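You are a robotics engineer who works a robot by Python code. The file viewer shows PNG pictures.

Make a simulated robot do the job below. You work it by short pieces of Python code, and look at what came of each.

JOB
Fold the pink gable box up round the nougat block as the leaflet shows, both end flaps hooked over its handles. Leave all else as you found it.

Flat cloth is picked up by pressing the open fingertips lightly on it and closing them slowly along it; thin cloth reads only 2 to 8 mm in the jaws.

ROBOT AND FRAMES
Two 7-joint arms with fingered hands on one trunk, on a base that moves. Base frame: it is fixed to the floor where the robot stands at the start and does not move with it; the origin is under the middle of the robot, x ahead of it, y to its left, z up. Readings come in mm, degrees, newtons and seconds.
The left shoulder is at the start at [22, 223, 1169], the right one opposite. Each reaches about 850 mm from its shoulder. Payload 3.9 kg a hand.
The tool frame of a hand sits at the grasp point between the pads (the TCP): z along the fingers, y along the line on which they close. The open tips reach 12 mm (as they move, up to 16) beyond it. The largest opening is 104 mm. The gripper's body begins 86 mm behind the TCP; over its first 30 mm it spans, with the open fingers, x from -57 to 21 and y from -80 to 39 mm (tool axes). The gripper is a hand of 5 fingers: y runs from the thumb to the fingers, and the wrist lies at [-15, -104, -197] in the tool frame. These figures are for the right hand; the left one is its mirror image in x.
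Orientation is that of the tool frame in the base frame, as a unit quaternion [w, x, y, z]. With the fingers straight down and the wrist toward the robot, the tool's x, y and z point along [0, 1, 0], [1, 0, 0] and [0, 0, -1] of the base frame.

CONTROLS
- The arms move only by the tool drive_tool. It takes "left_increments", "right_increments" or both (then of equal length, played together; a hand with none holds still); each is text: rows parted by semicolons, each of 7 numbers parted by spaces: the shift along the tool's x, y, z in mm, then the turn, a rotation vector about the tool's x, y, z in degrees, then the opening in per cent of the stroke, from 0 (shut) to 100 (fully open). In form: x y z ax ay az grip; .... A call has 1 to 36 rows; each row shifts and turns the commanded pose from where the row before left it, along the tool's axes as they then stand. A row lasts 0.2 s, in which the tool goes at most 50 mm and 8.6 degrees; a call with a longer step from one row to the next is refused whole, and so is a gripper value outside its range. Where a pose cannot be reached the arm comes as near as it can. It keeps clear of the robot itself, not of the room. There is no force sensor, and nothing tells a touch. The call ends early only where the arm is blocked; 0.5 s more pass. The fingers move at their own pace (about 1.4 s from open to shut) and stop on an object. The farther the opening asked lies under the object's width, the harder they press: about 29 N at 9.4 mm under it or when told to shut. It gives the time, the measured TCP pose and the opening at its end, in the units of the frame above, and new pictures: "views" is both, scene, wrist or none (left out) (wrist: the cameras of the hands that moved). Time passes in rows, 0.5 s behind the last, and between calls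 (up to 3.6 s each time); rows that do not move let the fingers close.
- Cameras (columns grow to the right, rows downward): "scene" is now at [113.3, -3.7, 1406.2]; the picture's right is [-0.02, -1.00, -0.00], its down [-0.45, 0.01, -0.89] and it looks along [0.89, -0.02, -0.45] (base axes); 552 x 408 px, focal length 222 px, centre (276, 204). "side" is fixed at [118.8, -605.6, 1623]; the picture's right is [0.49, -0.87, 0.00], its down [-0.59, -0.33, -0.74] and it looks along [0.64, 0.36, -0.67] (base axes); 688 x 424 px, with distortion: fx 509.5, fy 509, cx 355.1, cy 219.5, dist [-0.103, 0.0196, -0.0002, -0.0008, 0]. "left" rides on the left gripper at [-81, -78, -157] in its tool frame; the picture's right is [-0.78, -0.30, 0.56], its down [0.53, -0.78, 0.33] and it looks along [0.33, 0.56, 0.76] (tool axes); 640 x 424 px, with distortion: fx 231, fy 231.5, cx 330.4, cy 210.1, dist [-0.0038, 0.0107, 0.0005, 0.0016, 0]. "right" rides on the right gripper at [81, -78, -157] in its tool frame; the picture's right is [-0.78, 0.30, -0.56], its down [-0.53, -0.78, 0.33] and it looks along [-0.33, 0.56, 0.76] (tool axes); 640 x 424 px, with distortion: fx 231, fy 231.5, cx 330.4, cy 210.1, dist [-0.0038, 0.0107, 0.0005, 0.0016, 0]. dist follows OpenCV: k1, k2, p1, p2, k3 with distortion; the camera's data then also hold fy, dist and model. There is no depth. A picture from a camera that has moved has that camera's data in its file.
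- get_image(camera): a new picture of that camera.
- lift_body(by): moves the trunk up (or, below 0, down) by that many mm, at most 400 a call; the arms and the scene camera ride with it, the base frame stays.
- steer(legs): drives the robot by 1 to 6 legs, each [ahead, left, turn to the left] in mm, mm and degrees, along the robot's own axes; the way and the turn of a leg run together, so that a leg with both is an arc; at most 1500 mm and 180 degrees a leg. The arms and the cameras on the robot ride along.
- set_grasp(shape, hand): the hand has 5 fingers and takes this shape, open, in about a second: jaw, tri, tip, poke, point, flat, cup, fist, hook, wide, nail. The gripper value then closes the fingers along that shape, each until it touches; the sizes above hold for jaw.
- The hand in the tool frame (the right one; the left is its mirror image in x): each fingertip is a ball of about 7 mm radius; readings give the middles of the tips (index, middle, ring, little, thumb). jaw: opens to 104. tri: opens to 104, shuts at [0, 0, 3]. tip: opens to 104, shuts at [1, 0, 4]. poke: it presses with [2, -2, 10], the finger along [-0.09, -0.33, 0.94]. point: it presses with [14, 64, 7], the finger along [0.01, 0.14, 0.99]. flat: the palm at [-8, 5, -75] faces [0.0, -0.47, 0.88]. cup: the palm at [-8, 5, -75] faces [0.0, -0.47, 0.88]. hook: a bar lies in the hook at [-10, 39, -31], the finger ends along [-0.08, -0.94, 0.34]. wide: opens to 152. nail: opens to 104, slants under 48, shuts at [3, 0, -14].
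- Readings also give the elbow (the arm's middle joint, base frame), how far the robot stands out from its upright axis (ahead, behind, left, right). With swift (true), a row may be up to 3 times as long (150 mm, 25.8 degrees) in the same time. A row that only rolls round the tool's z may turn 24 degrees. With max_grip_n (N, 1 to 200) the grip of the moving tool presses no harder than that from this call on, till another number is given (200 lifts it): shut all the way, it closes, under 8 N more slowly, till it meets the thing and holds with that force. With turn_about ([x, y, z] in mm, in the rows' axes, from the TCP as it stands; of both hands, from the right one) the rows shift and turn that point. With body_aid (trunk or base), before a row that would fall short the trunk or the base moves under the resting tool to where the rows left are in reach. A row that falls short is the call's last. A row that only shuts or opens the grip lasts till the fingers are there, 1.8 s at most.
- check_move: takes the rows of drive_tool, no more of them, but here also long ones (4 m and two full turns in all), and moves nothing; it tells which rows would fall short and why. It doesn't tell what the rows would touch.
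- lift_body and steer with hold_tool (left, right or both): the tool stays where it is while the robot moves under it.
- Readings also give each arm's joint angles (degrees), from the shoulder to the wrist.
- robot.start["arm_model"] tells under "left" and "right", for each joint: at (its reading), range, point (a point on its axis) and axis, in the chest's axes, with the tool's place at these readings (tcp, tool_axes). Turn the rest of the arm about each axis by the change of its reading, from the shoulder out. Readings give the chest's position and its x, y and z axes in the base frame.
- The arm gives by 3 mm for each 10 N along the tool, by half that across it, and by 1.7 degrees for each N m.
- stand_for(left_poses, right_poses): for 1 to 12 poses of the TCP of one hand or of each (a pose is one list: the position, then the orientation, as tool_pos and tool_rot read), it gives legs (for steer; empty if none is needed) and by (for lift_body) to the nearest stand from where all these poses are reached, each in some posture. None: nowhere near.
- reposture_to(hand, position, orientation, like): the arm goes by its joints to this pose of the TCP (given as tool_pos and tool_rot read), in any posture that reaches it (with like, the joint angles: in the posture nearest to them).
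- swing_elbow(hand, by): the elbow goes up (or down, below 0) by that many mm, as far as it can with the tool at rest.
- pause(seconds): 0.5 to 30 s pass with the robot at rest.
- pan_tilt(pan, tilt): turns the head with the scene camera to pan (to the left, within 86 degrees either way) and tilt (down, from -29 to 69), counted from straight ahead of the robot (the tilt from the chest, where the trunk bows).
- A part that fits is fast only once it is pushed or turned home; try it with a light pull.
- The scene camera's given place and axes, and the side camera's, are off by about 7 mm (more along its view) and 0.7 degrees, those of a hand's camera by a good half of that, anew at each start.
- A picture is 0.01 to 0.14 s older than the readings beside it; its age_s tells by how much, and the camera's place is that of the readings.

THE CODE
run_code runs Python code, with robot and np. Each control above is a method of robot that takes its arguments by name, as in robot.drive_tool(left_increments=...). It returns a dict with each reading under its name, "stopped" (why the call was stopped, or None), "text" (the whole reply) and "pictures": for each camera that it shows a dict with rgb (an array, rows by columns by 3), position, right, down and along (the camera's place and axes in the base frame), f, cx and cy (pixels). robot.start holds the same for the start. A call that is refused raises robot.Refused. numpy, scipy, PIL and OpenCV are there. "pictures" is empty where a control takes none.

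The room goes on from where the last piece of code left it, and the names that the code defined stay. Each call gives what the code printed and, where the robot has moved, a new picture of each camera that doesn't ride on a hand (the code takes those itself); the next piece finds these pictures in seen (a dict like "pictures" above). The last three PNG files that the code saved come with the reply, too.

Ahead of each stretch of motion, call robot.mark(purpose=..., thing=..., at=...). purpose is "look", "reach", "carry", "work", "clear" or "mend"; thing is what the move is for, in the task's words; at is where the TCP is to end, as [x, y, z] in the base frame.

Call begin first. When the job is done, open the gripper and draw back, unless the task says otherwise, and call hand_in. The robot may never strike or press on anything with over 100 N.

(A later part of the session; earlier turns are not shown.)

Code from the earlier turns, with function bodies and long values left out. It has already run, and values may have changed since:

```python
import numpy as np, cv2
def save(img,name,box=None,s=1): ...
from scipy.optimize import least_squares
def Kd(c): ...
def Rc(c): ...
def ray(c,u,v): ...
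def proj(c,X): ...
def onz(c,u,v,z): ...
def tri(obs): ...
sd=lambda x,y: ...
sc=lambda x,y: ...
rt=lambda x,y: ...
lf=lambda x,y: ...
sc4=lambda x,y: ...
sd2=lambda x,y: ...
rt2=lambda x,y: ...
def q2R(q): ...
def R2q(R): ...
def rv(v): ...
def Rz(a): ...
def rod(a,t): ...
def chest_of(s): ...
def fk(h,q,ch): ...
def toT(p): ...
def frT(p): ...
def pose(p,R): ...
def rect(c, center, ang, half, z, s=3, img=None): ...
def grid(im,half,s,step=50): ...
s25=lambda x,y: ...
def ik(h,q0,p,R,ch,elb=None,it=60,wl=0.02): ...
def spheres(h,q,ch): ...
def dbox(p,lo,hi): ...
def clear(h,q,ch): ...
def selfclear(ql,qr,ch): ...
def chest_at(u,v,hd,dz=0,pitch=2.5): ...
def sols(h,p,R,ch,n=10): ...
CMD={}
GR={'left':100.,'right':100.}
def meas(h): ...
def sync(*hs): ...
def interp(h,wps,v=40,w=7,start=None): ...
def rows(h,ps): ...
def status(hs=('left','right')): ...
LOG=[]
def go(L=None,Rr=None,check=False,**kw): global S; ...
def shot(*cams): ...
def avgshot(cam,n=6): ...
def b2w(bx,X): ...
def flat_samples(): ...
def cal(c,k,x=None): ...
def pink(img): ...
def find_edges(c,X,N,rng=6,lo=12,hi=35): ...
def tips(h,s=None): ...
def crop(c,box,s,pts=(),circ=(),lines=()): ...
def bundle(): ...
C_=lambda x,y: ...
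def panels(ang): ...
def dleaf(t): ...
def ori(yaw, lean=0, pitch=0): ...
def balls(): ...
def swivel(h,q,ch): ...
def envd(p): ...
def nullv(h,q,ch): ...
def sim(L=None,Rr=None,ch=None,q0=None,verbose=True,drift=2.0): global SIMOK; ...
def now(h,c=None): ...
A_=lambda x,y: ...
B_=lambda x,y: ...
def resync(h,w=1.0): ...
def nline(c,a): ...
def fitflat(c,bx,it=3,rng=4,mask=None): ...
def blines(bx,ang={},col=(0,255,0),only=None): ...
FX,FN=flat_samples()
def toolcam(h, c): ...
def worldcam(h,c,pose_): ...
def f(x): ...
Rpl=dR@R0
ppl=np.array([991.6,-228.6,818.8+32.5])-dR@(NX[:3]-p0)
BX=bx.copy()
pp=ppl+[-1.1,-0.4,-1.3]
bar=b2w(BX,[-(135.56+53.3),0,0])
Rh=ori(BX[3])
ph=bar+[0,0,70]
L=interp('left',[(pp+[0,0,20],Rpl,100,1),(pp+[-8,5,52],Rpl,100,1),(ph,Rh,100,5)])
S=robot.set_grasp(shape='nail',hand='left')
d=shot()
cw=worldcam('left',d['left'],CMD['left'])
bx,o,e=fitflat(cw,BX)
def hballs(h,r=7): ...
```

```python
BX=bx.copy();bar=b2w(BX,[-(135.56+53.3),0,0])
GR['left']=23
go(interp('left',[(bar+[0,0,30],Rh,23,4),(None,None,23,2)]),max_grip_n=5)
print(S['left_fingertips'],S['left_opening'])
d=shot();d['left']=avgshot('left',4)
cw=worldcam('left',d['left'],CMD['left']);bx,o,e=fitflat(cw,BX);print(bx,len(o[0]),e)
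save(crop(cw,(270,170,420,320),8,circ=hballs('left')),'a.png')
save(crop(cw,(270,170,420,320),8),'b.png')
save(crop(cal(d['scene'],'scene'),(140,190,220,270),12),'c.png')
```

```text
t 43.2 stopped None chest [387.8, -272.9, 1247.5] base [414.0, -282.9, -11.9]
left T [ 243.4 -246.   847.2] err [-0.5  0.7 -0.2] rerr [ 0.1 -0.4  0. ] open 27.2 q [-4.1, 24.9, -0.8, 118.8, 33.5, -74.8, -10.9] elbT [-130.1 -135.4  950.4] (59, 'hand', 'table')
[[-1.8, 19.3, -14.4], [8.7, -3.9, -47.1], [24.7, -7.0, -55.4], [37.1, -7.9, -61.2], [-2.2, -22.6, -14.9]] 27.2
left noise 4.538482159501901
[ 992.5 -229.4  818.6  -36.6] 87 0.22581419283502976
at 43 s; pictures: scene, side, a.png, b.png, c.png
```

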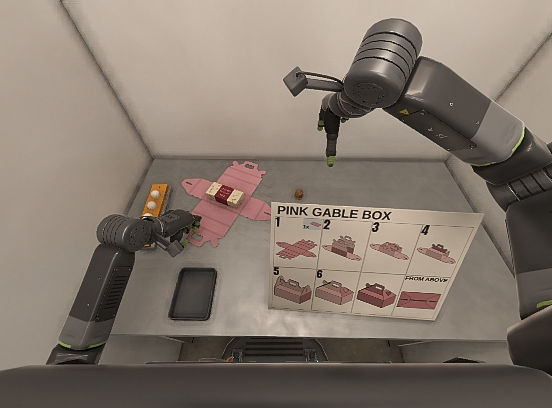

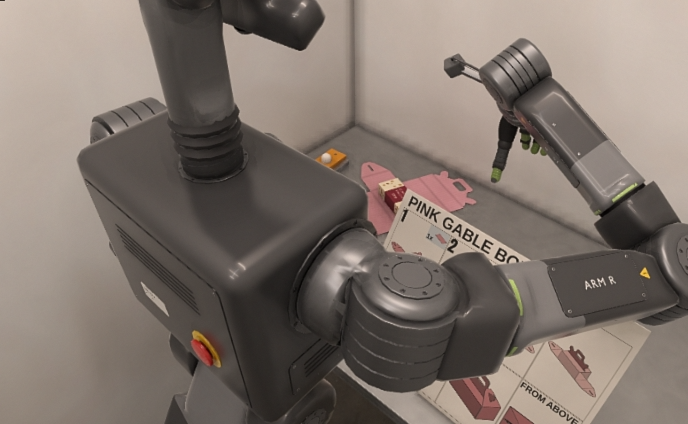

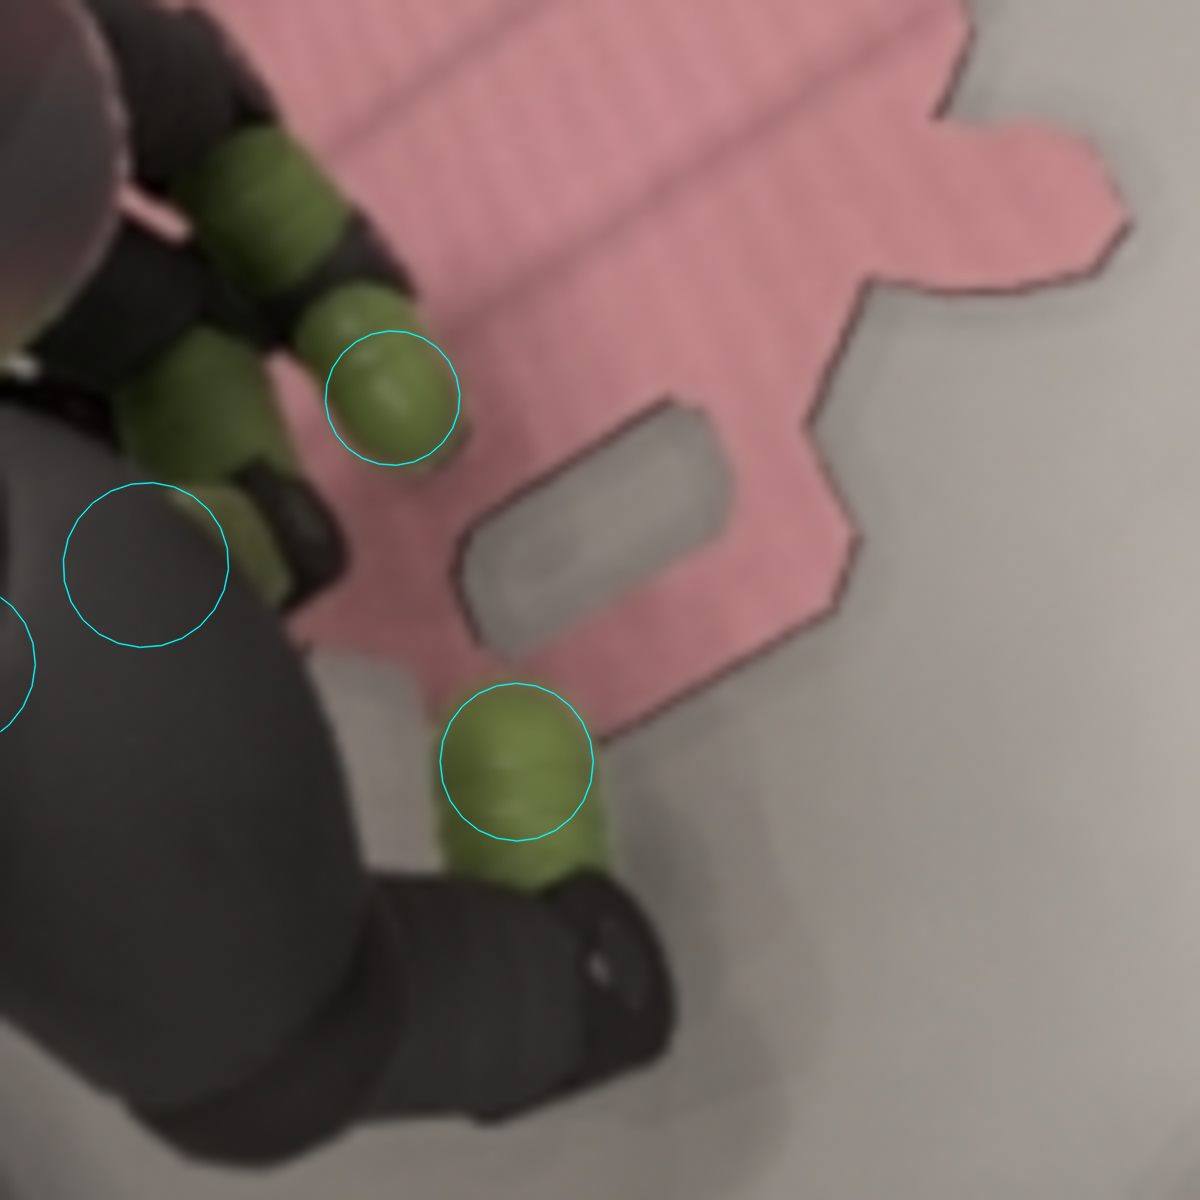

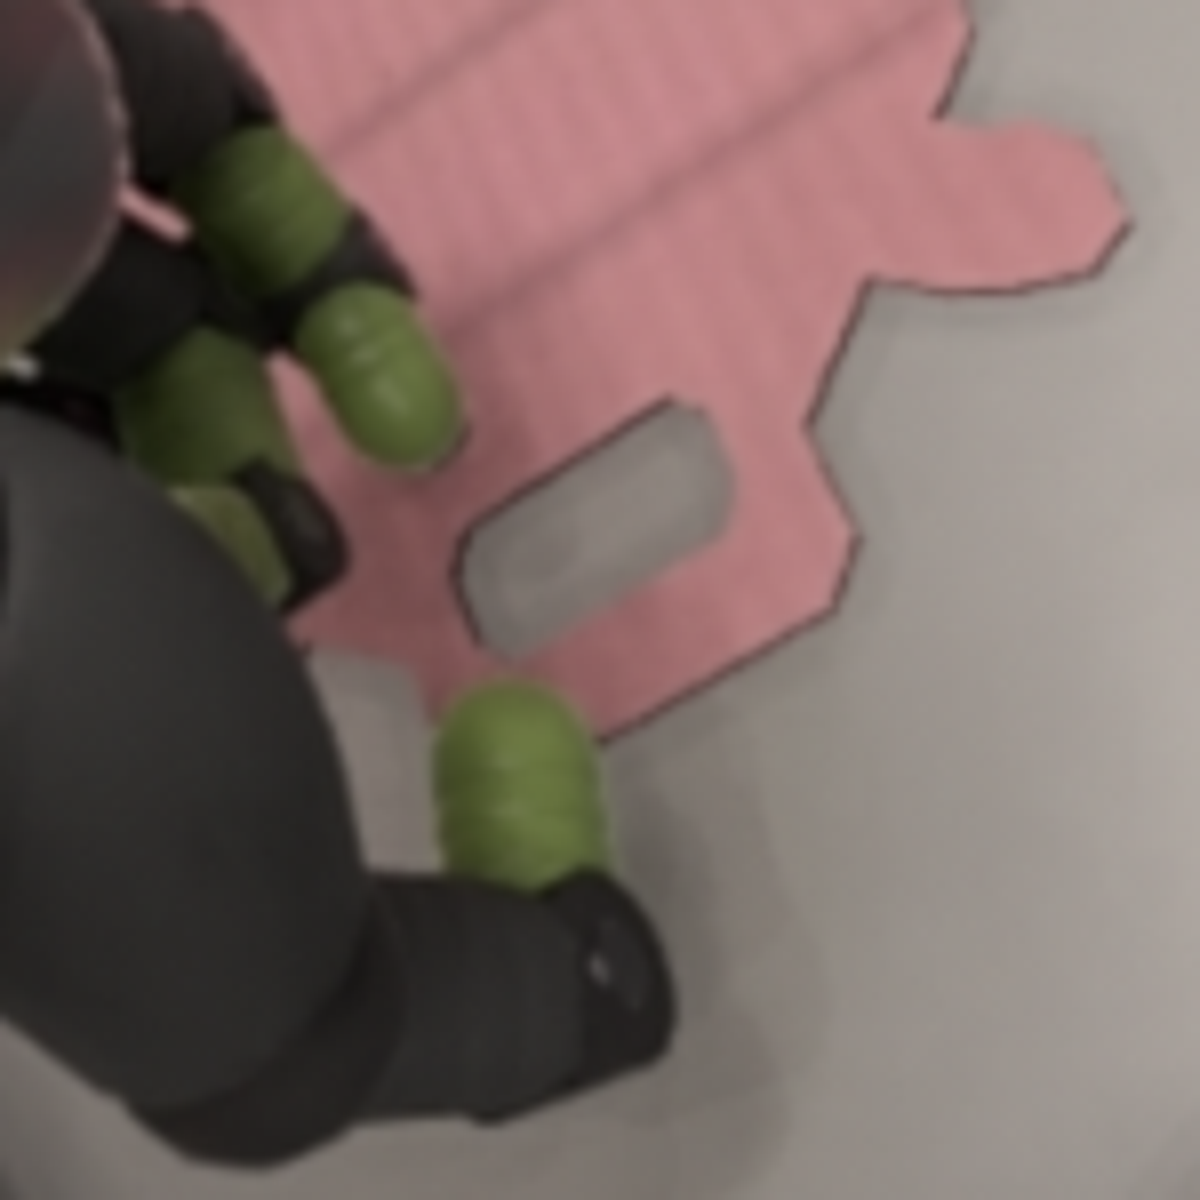

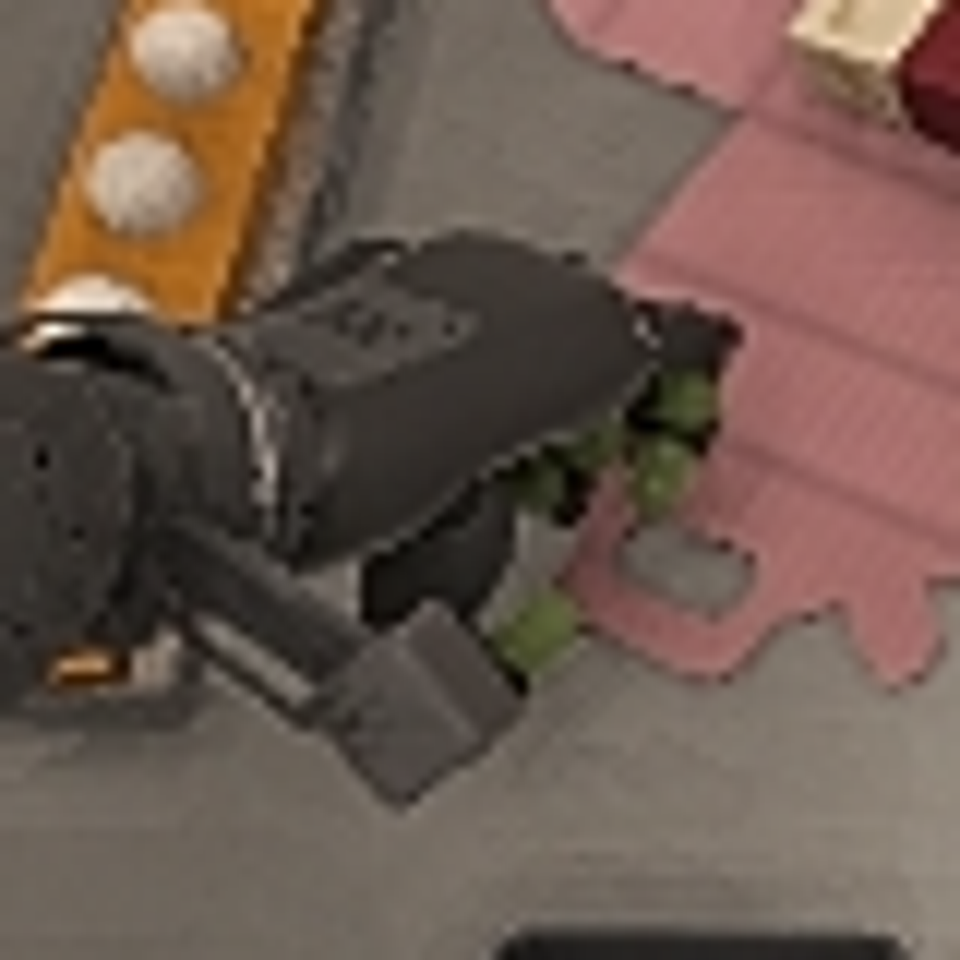

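```python
BX=bx.copy();bar=b2w(BX,[-(135.56+53.3),0,0])
mid=np.array([-2.0,-1.65+1.0,-14.6])
def tcp_for(X,R,pt): return np.array(X,float)-R@np.array(pt,float)
pg=tcp_for(bar+[0,0,-1.5+9.5],Rh,mid);print(pg)
robot.mark(purpose="reach",thing="near handle of the pink gable box",at=pg.tolist())
go(interp('left',[(pg+[0,0,8],Rh,23,2),(pg,Rh,23,2)]))
print(S['left_fingertips'],S['left_opening'])
def lookL(box=(270,170,420,320),s=8,fit=True,name='a.png'):
    global d,cw,bx
    d=shot();d['left']=avgshot('left',3)
    cw=worldcam('left',d['left'],CMD['left'])
    if fit:
        bx,o,e=fitflat(cw,BX);print('blank in cmd frame',bx,len(o[0]),round(e,2))
    save(crop(cw,box,s,circ=hballs('left')[::4]),name)
lookL()
```

```text
[ 842.6 -115.5  812. ]
t 44.4 stopped None chest [387.3, -273.1, 1247.6] base [414.0, -282.9, -11.9]
left T [ 246.6 -244.1  811.9] err [ 0.9  0.5 -0.1] rerr [-0.  -0.4  0. ] open 23.9 q [-5.5, 24.1, -1.7, 113.6, 32.9, -68.7, -13.7] elbT [-134.9 -135.1  949.4] (26, 'hand', 'table')
[[-2.2, 20.0, -14.5], [8.5, -3.9, -48.5], [24.7, -7.0, -55.4], [36.2, -8.2, -61.5], [-1.7, -20.2, -15.9]] 23.9
left noise 1.131040090463604
blank in cmd frame [ 993.3 -230.7  815.6  -36.6] 82 0.32
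at 44 s; pictures: scene, side, a.png
```

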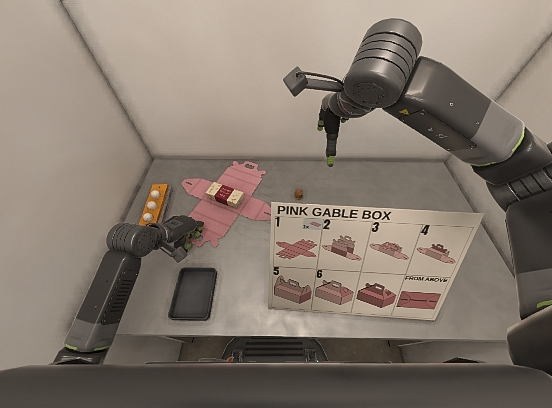

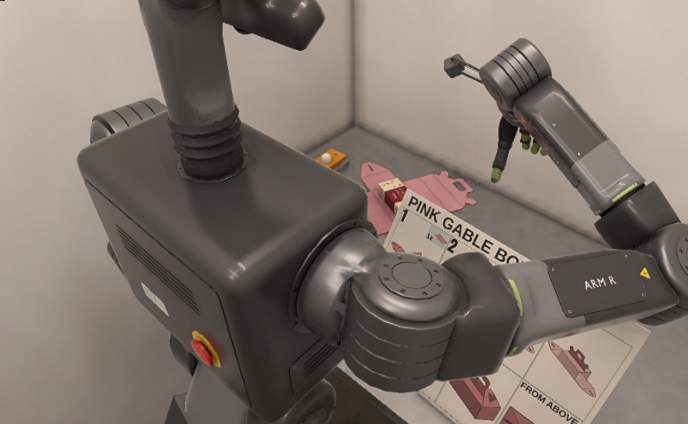

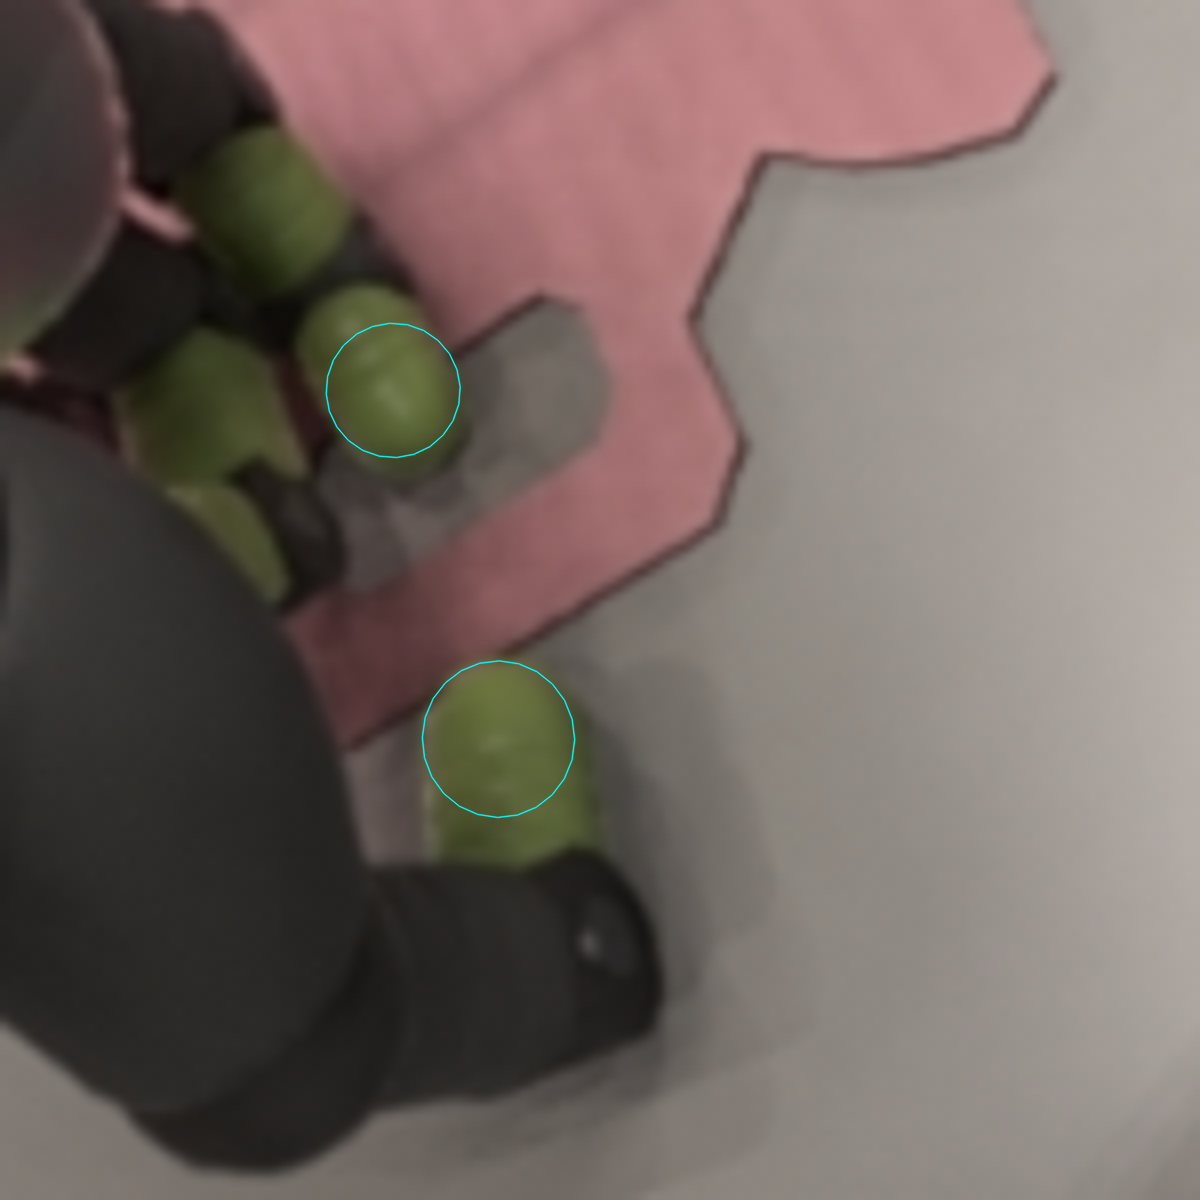

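```python
def fit6(c,bx,it=3,rng=4,sel=None):
    x=np.r_[bx,0,0]
    T=lambda x,X:(X@rv([x[4],x[5],0]).T)@Rz(x[3]).T+x[:3]
    for i in range(it):
        E=find_edges(c,T(x,FX),FN@Rz(x[3]).T,rng)
        if sel is not None:E=[e for e in E if sel(FX[e[0]])]
        idx=[e[0] for e in E];U=np.array([e[1] for e in E]);M=np.array([e[2] for e in E])
        r_=least_squares(lambda x:((proj(c,T(x,FX[idx]))-U)*M).sum(1),x,loss='soft_l1',f_scale=.3);x=r_.x
    return x,T,len(idx),np.median(abs(r_.fun))
for e_,pz in ((LOG[-3],70),(LOG[-2],30),(LOG[-1],None)):
    c=worldcam('left',e_['left'],CMD['left'] if pz is None else (bar+[0,0,pz],Rh))
    x,T,n,e=fit6(c,BX);print(np.round(x,2).tolist(),n,round(e,2),'bar',T(x,np.array([-188.9,0,0.])))
b_=T(x,np.array([-188.9,0,0.]));print('bar in tool',CMD['left'][1].T@(b_-CMD['left'][0]))
save(crop(cw,(220,20,560,380),3.5,lines=blines(bx)),'a.png')
```

```text
[993.74, -229.12, 818.48, -36.64, -0.22, 0.3] 95 0.14 bar [ 842.2 -116.4  819.5]
[992.54, -228.86, 819.88, -36.65, -0.26, 0.22] 87 0.14 bar [ 841.  -116.1  820.6]
[991.71, -229.62, 816.75, -36.69, -0.35, 0.37] 82 0.11 bar [ 840.2 -116.8  818. ]
bar in tool [-2.4 -1.2 -6. ]
at 44 s; pictures: a.png
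```

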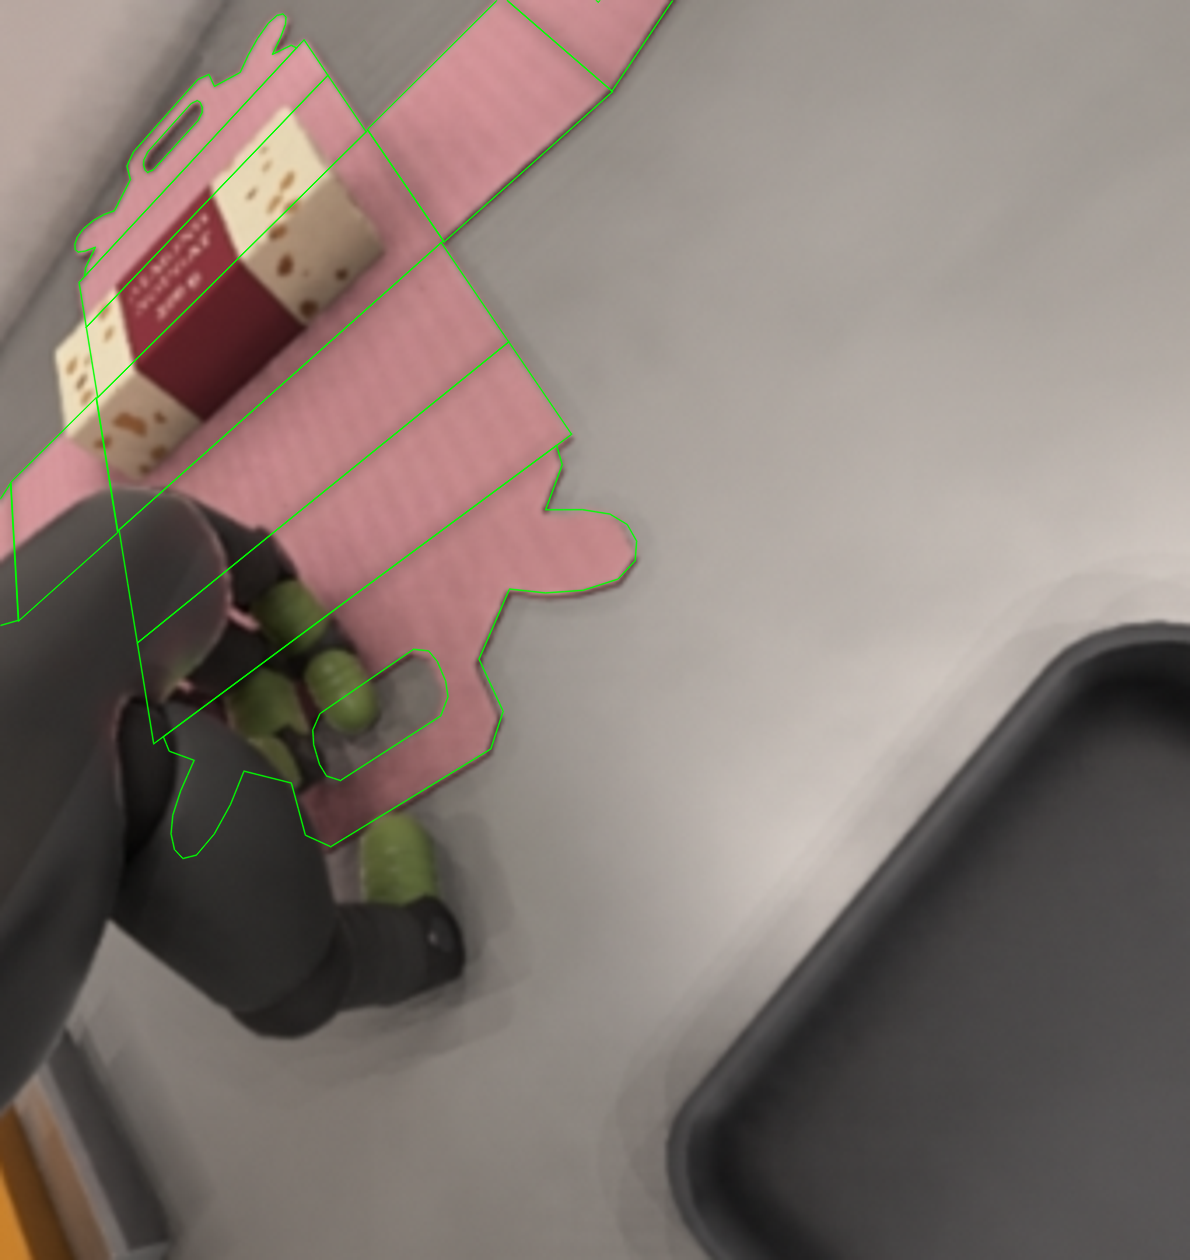

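```python
pg2=pg+[0,0,-3]
go(interp('left',[(pg2,Rh,23,2)]))
print(S['left_fingertips'],S['left_opening'])
def barintool():
    x,T,n,e=fit6(cw,BX);b_=T(x,np.array([-188.9,0,0.]));print(np.round(x,2).tolist(),n,round(e,2),'bar in tool',CMD['left'][1].T@(b_-CMD['left'][0]))
lookL();barintool()
```

```text
t 45.2 stopped None chest [388.7, -273.5, 1248.3] base [414.0, -282.9, -11.9]
left T [ 246.8 -244.1  811.5] err [1.1 0.4 2.5] rerr [ 0.  -0.5  0. ] open 24.4 q [-5.6, 24.1, -1.7, 113.5, 33.0, -68.3, -13.8] elbT [-134.9 -135.1  949.4] (26, 'hand', 'table')
[[-3.4, 18.8, -14.4], [8.5, -3.9, -48.5], [24.7, -7.0, -55.4], [36.2, -8.2, -61.5], [-1.7, -20.2, -15.9]] 24.4
left noise 1.1081627841294492
blank in cmd frame [ 987.3 -226.6  824.5  -36.7] 29 0.16
[994.36, -231.93, 814.95, -36.87, -2.63, -2.1] 44 0.26 bar in tool [-2.3  2.5  0.9]
at 45 s; pictures: scene, side, a.png
```

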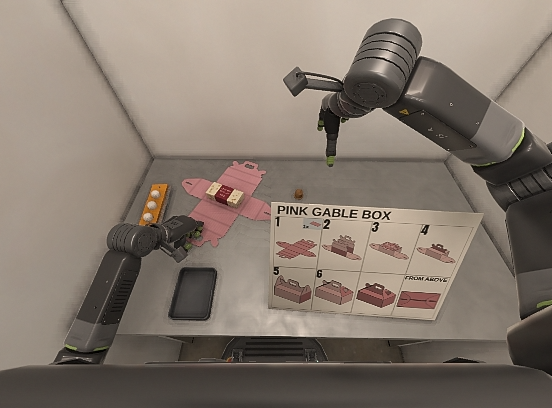

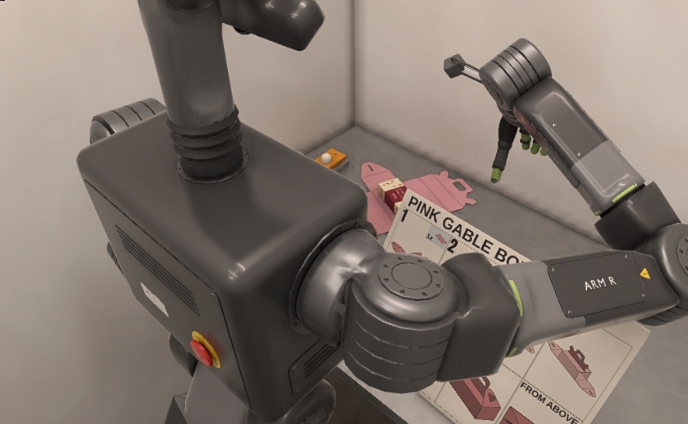

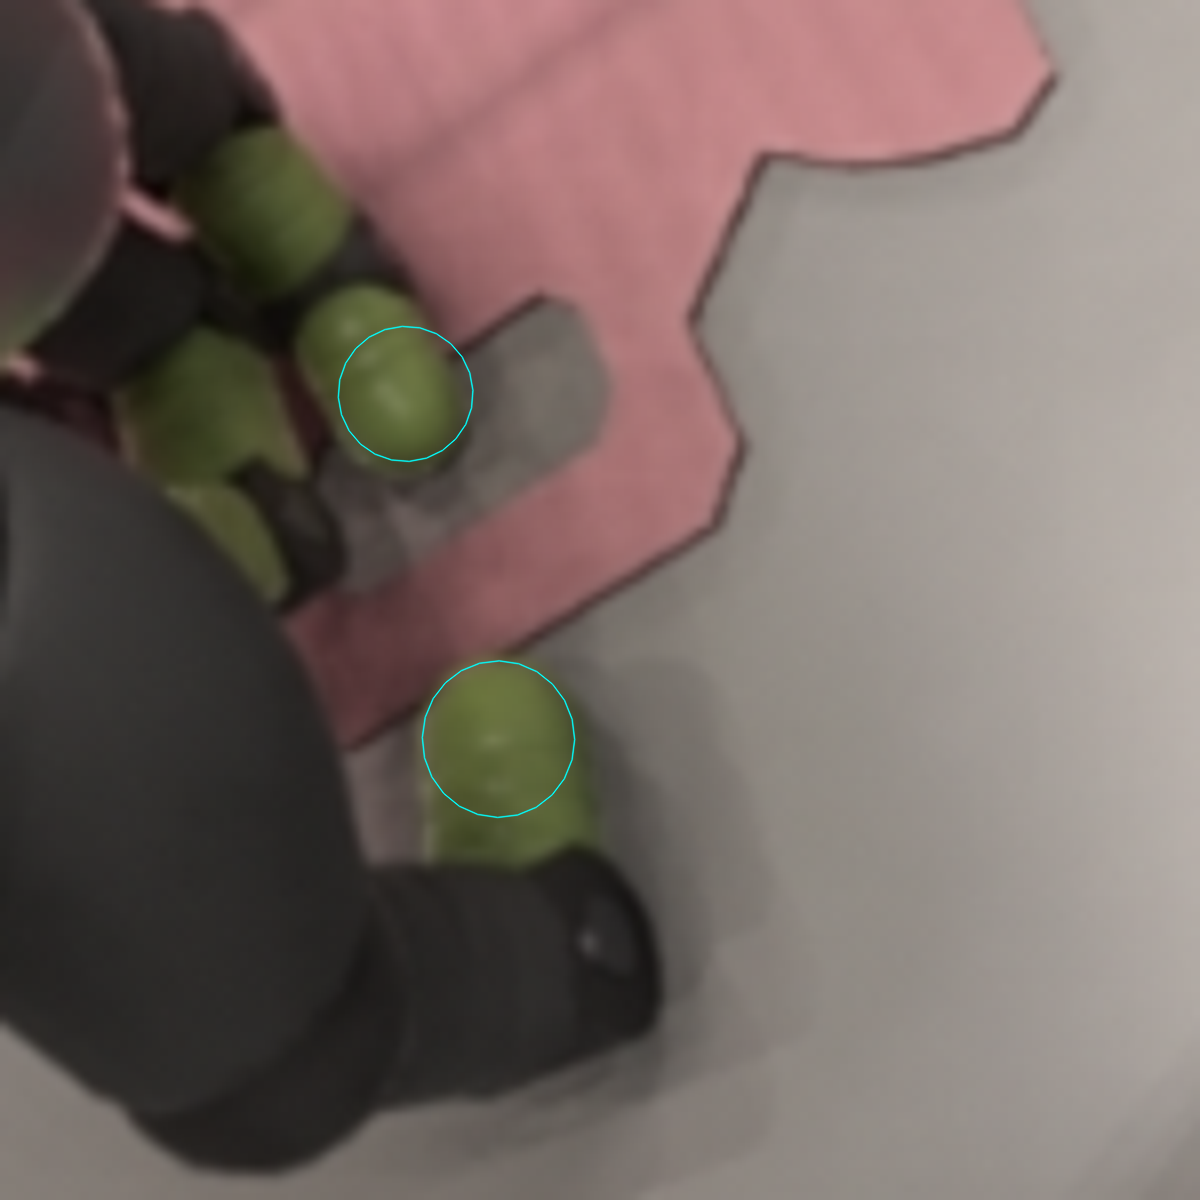

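```python
pg3=pg+[0,0,-0.8]
robot.mark(purpose="work",thing="near wall of the pink gable box",at=pg3.tolist())
go(interp('left',[(pg3,Rh,23,1),(pg3,Rh,0,1)]),max_grip_n=5)
print(S['left_fingertips'],S['left_opening'])
lookL(fit=False)
```

```text
t 46.6 stopped None chest [388.1, -274.3, 1248.9] base [414.0, -282.9, -11.9]
left T [ 247.3 -244.5  812.6] err [ 1.5 -0.1  1.4] rerr [-0.1 -0.3  0. ] open 11.4 q [-5.4, 24.0, -1.8, 113.6, 33.0, -68.7, -13.5] elbT [-138.  -138.8  947.5] (28, 'hand', 'table')
[[-4.1, 9.2, -13.4], [8.5, -3.9, -48.5], [24.7, -7.0, -55.4], [36.2, -8.2, -61.5], [-3.5, -18.3, -15.5]] 11.4
left noise 7.483279463199421
at 47 s; pictures: scene, side, a.png
```

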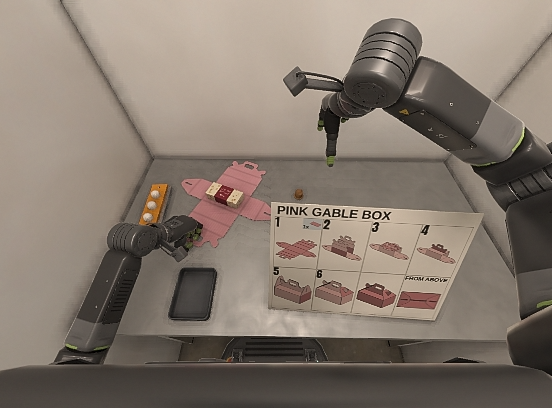

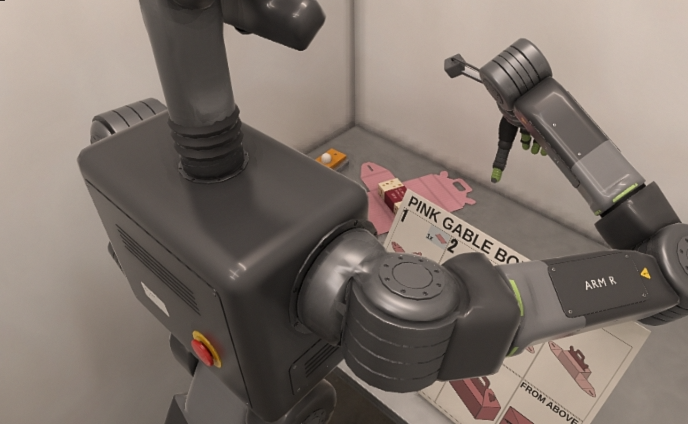

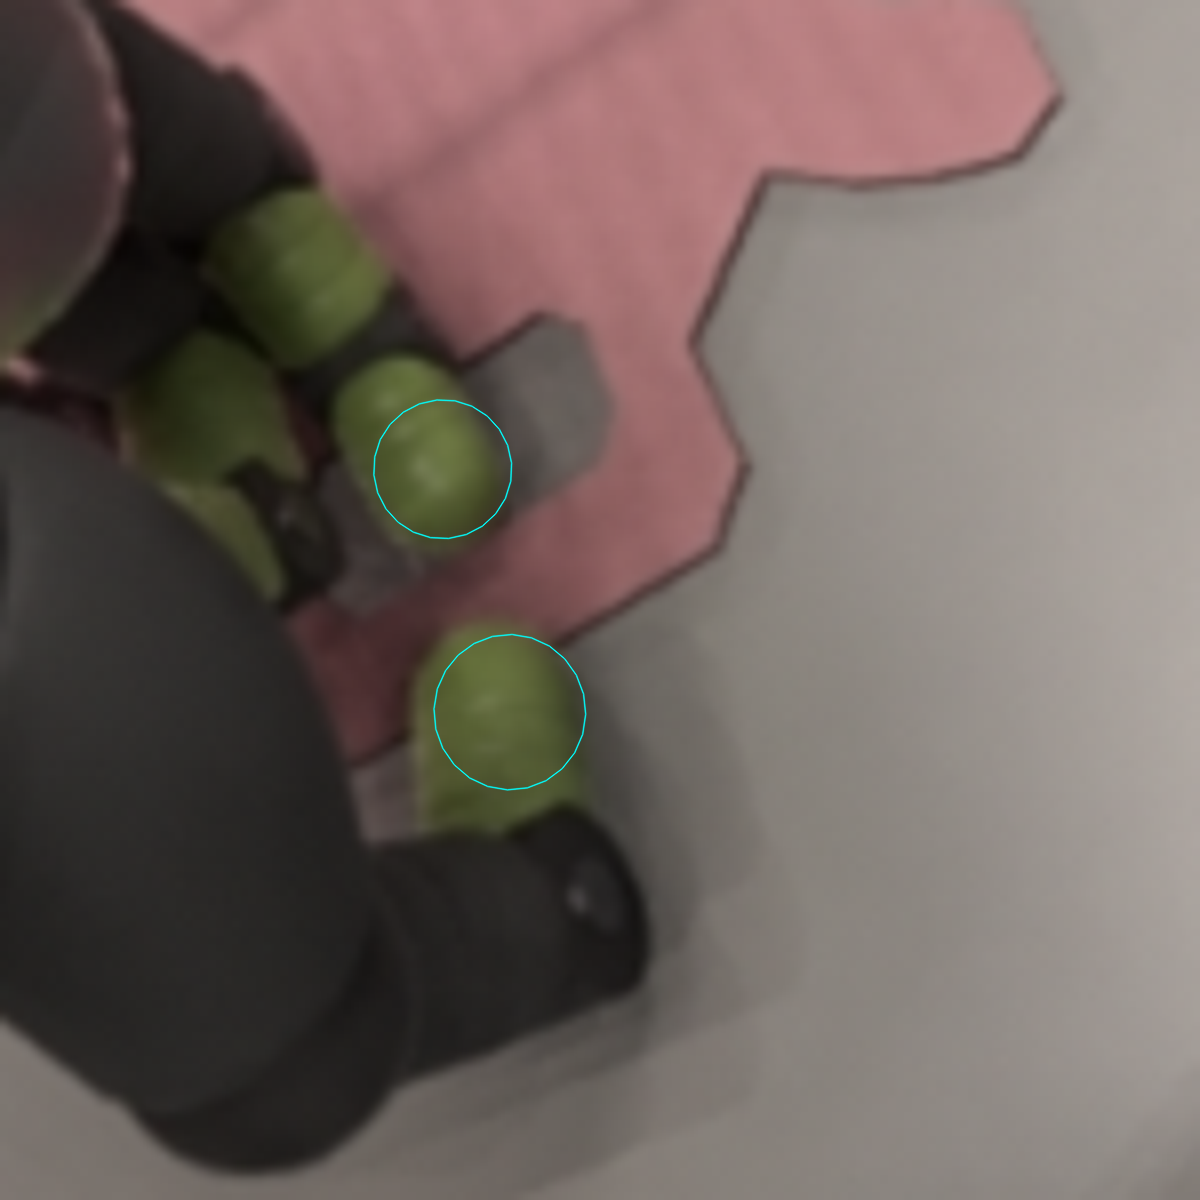

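```python
lookL(box=(290,200,380,290),s=13,fit=False)
save(crop(cal(d['scene'],'scene'),(165,215,215,260),20),'b.png')
```

```text
left noise 5.807534927950079
at 47 s; pictures: a.png, b.png
```

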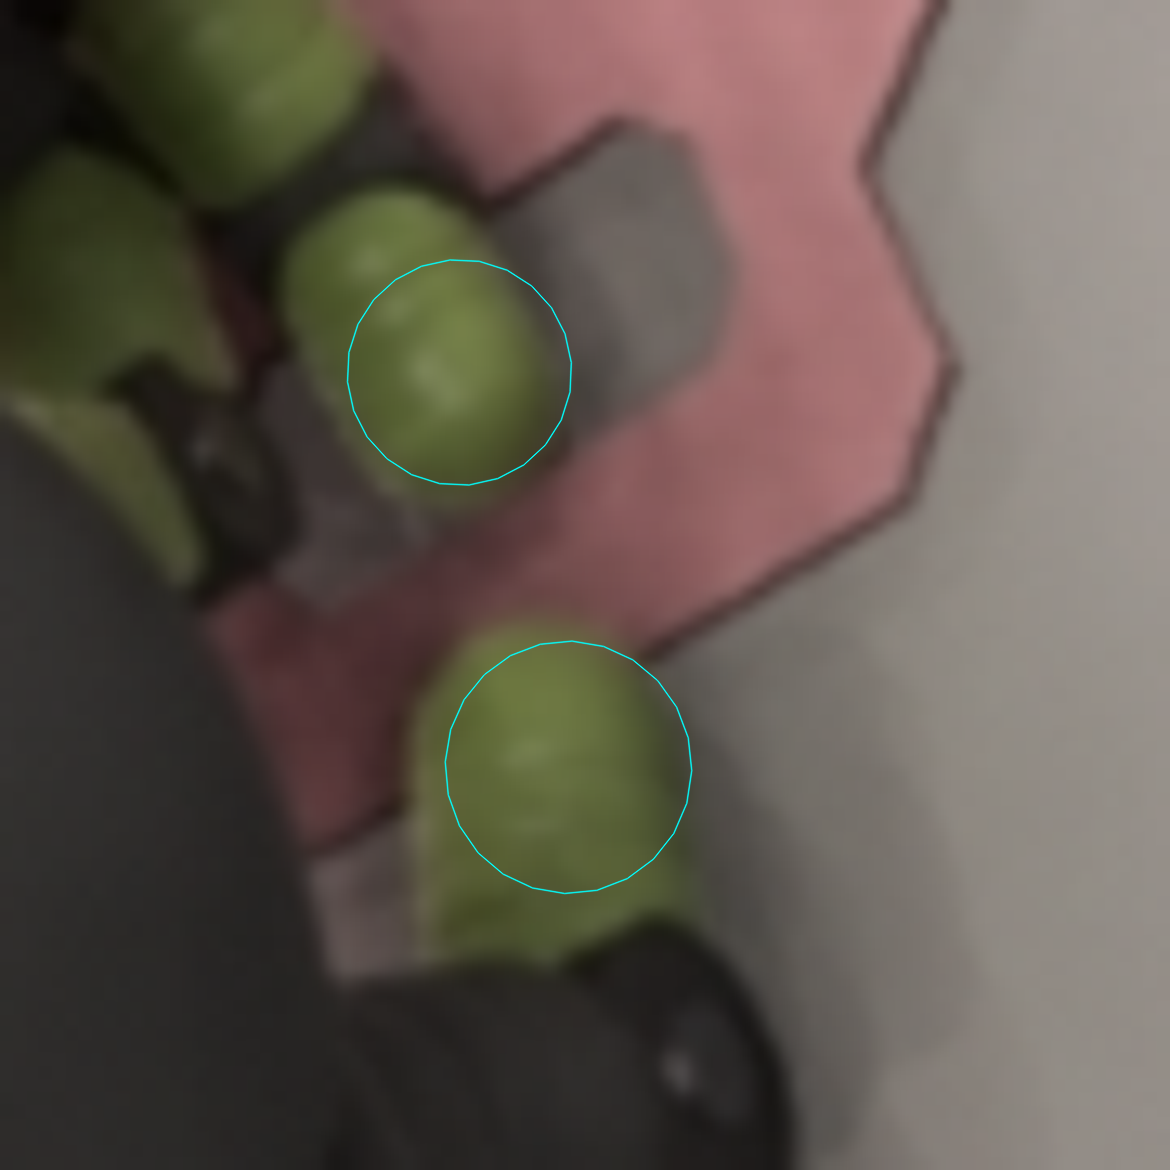

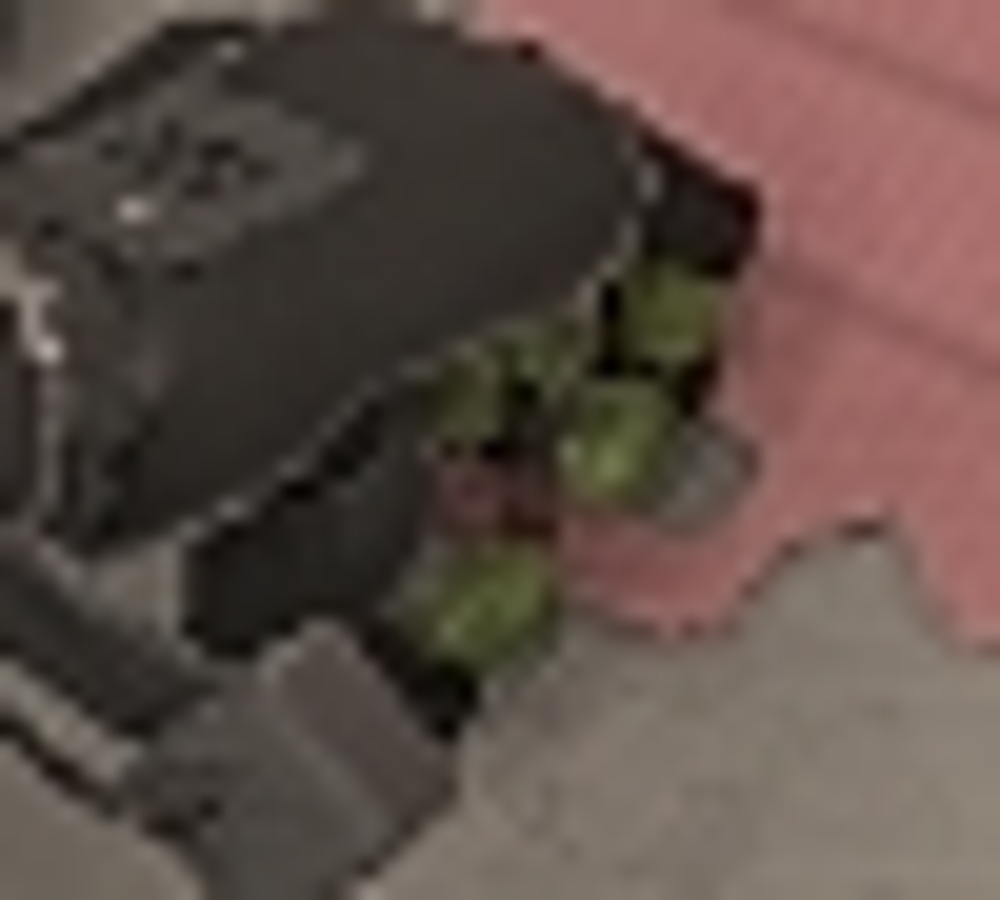

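```python
bdir=Rz(BX[3])@np.array([1.,0,0]);adir=Rz(BX[3])@np.array([0,1.,0]);Z=np.array([0,0,1.])
robot.mark(purpose="work",thing="near wall of the pink gable box",at=(pg3+25*Z).tolist())
go(interp('left',[(pg3+5*Z,Rh,0,1),(pg3+12*Z+0.5*bdir,Rh,0,1),(pg3+19*Z+1.2*bdir,Rh,0,1),(pg3+26*Z+2.3*bdir,Rh,0,1)]))
print(S['left_fingertips'],S['left_opening'])
lookL(box=(220,20,560,380),s=3.5,fit=False)
save(crop(cw,(290,200,380,290),13),'b.png')
```

```text
t 48.1 stopped None chest [387.3, -272.6, 1248.6] base [414.0, -282.9, -11.9]
left T [ 249.4 -243.6  836.9] err [ 1.8  1.8 -0.3] rerr [-0.1 -0.2  0. ] open 3.6 q [-3.7, 25.1, -1.4, 116.4, 33.7, -72.9, -11.5] elbT [-126.5 -130.   950.5] (50, 'hand', 'table')
[[-4.3, 3.7, -15.5], [8.7, -3.6, -55.6], [24.1, -6.1, -62.1], [36.3, -6.7, -68.5], [-2.6, -10.7, -15.2]] 3.6
left noise 3.196480912998996
at 48 s; pictures: scene, side, a.png, b.png
```

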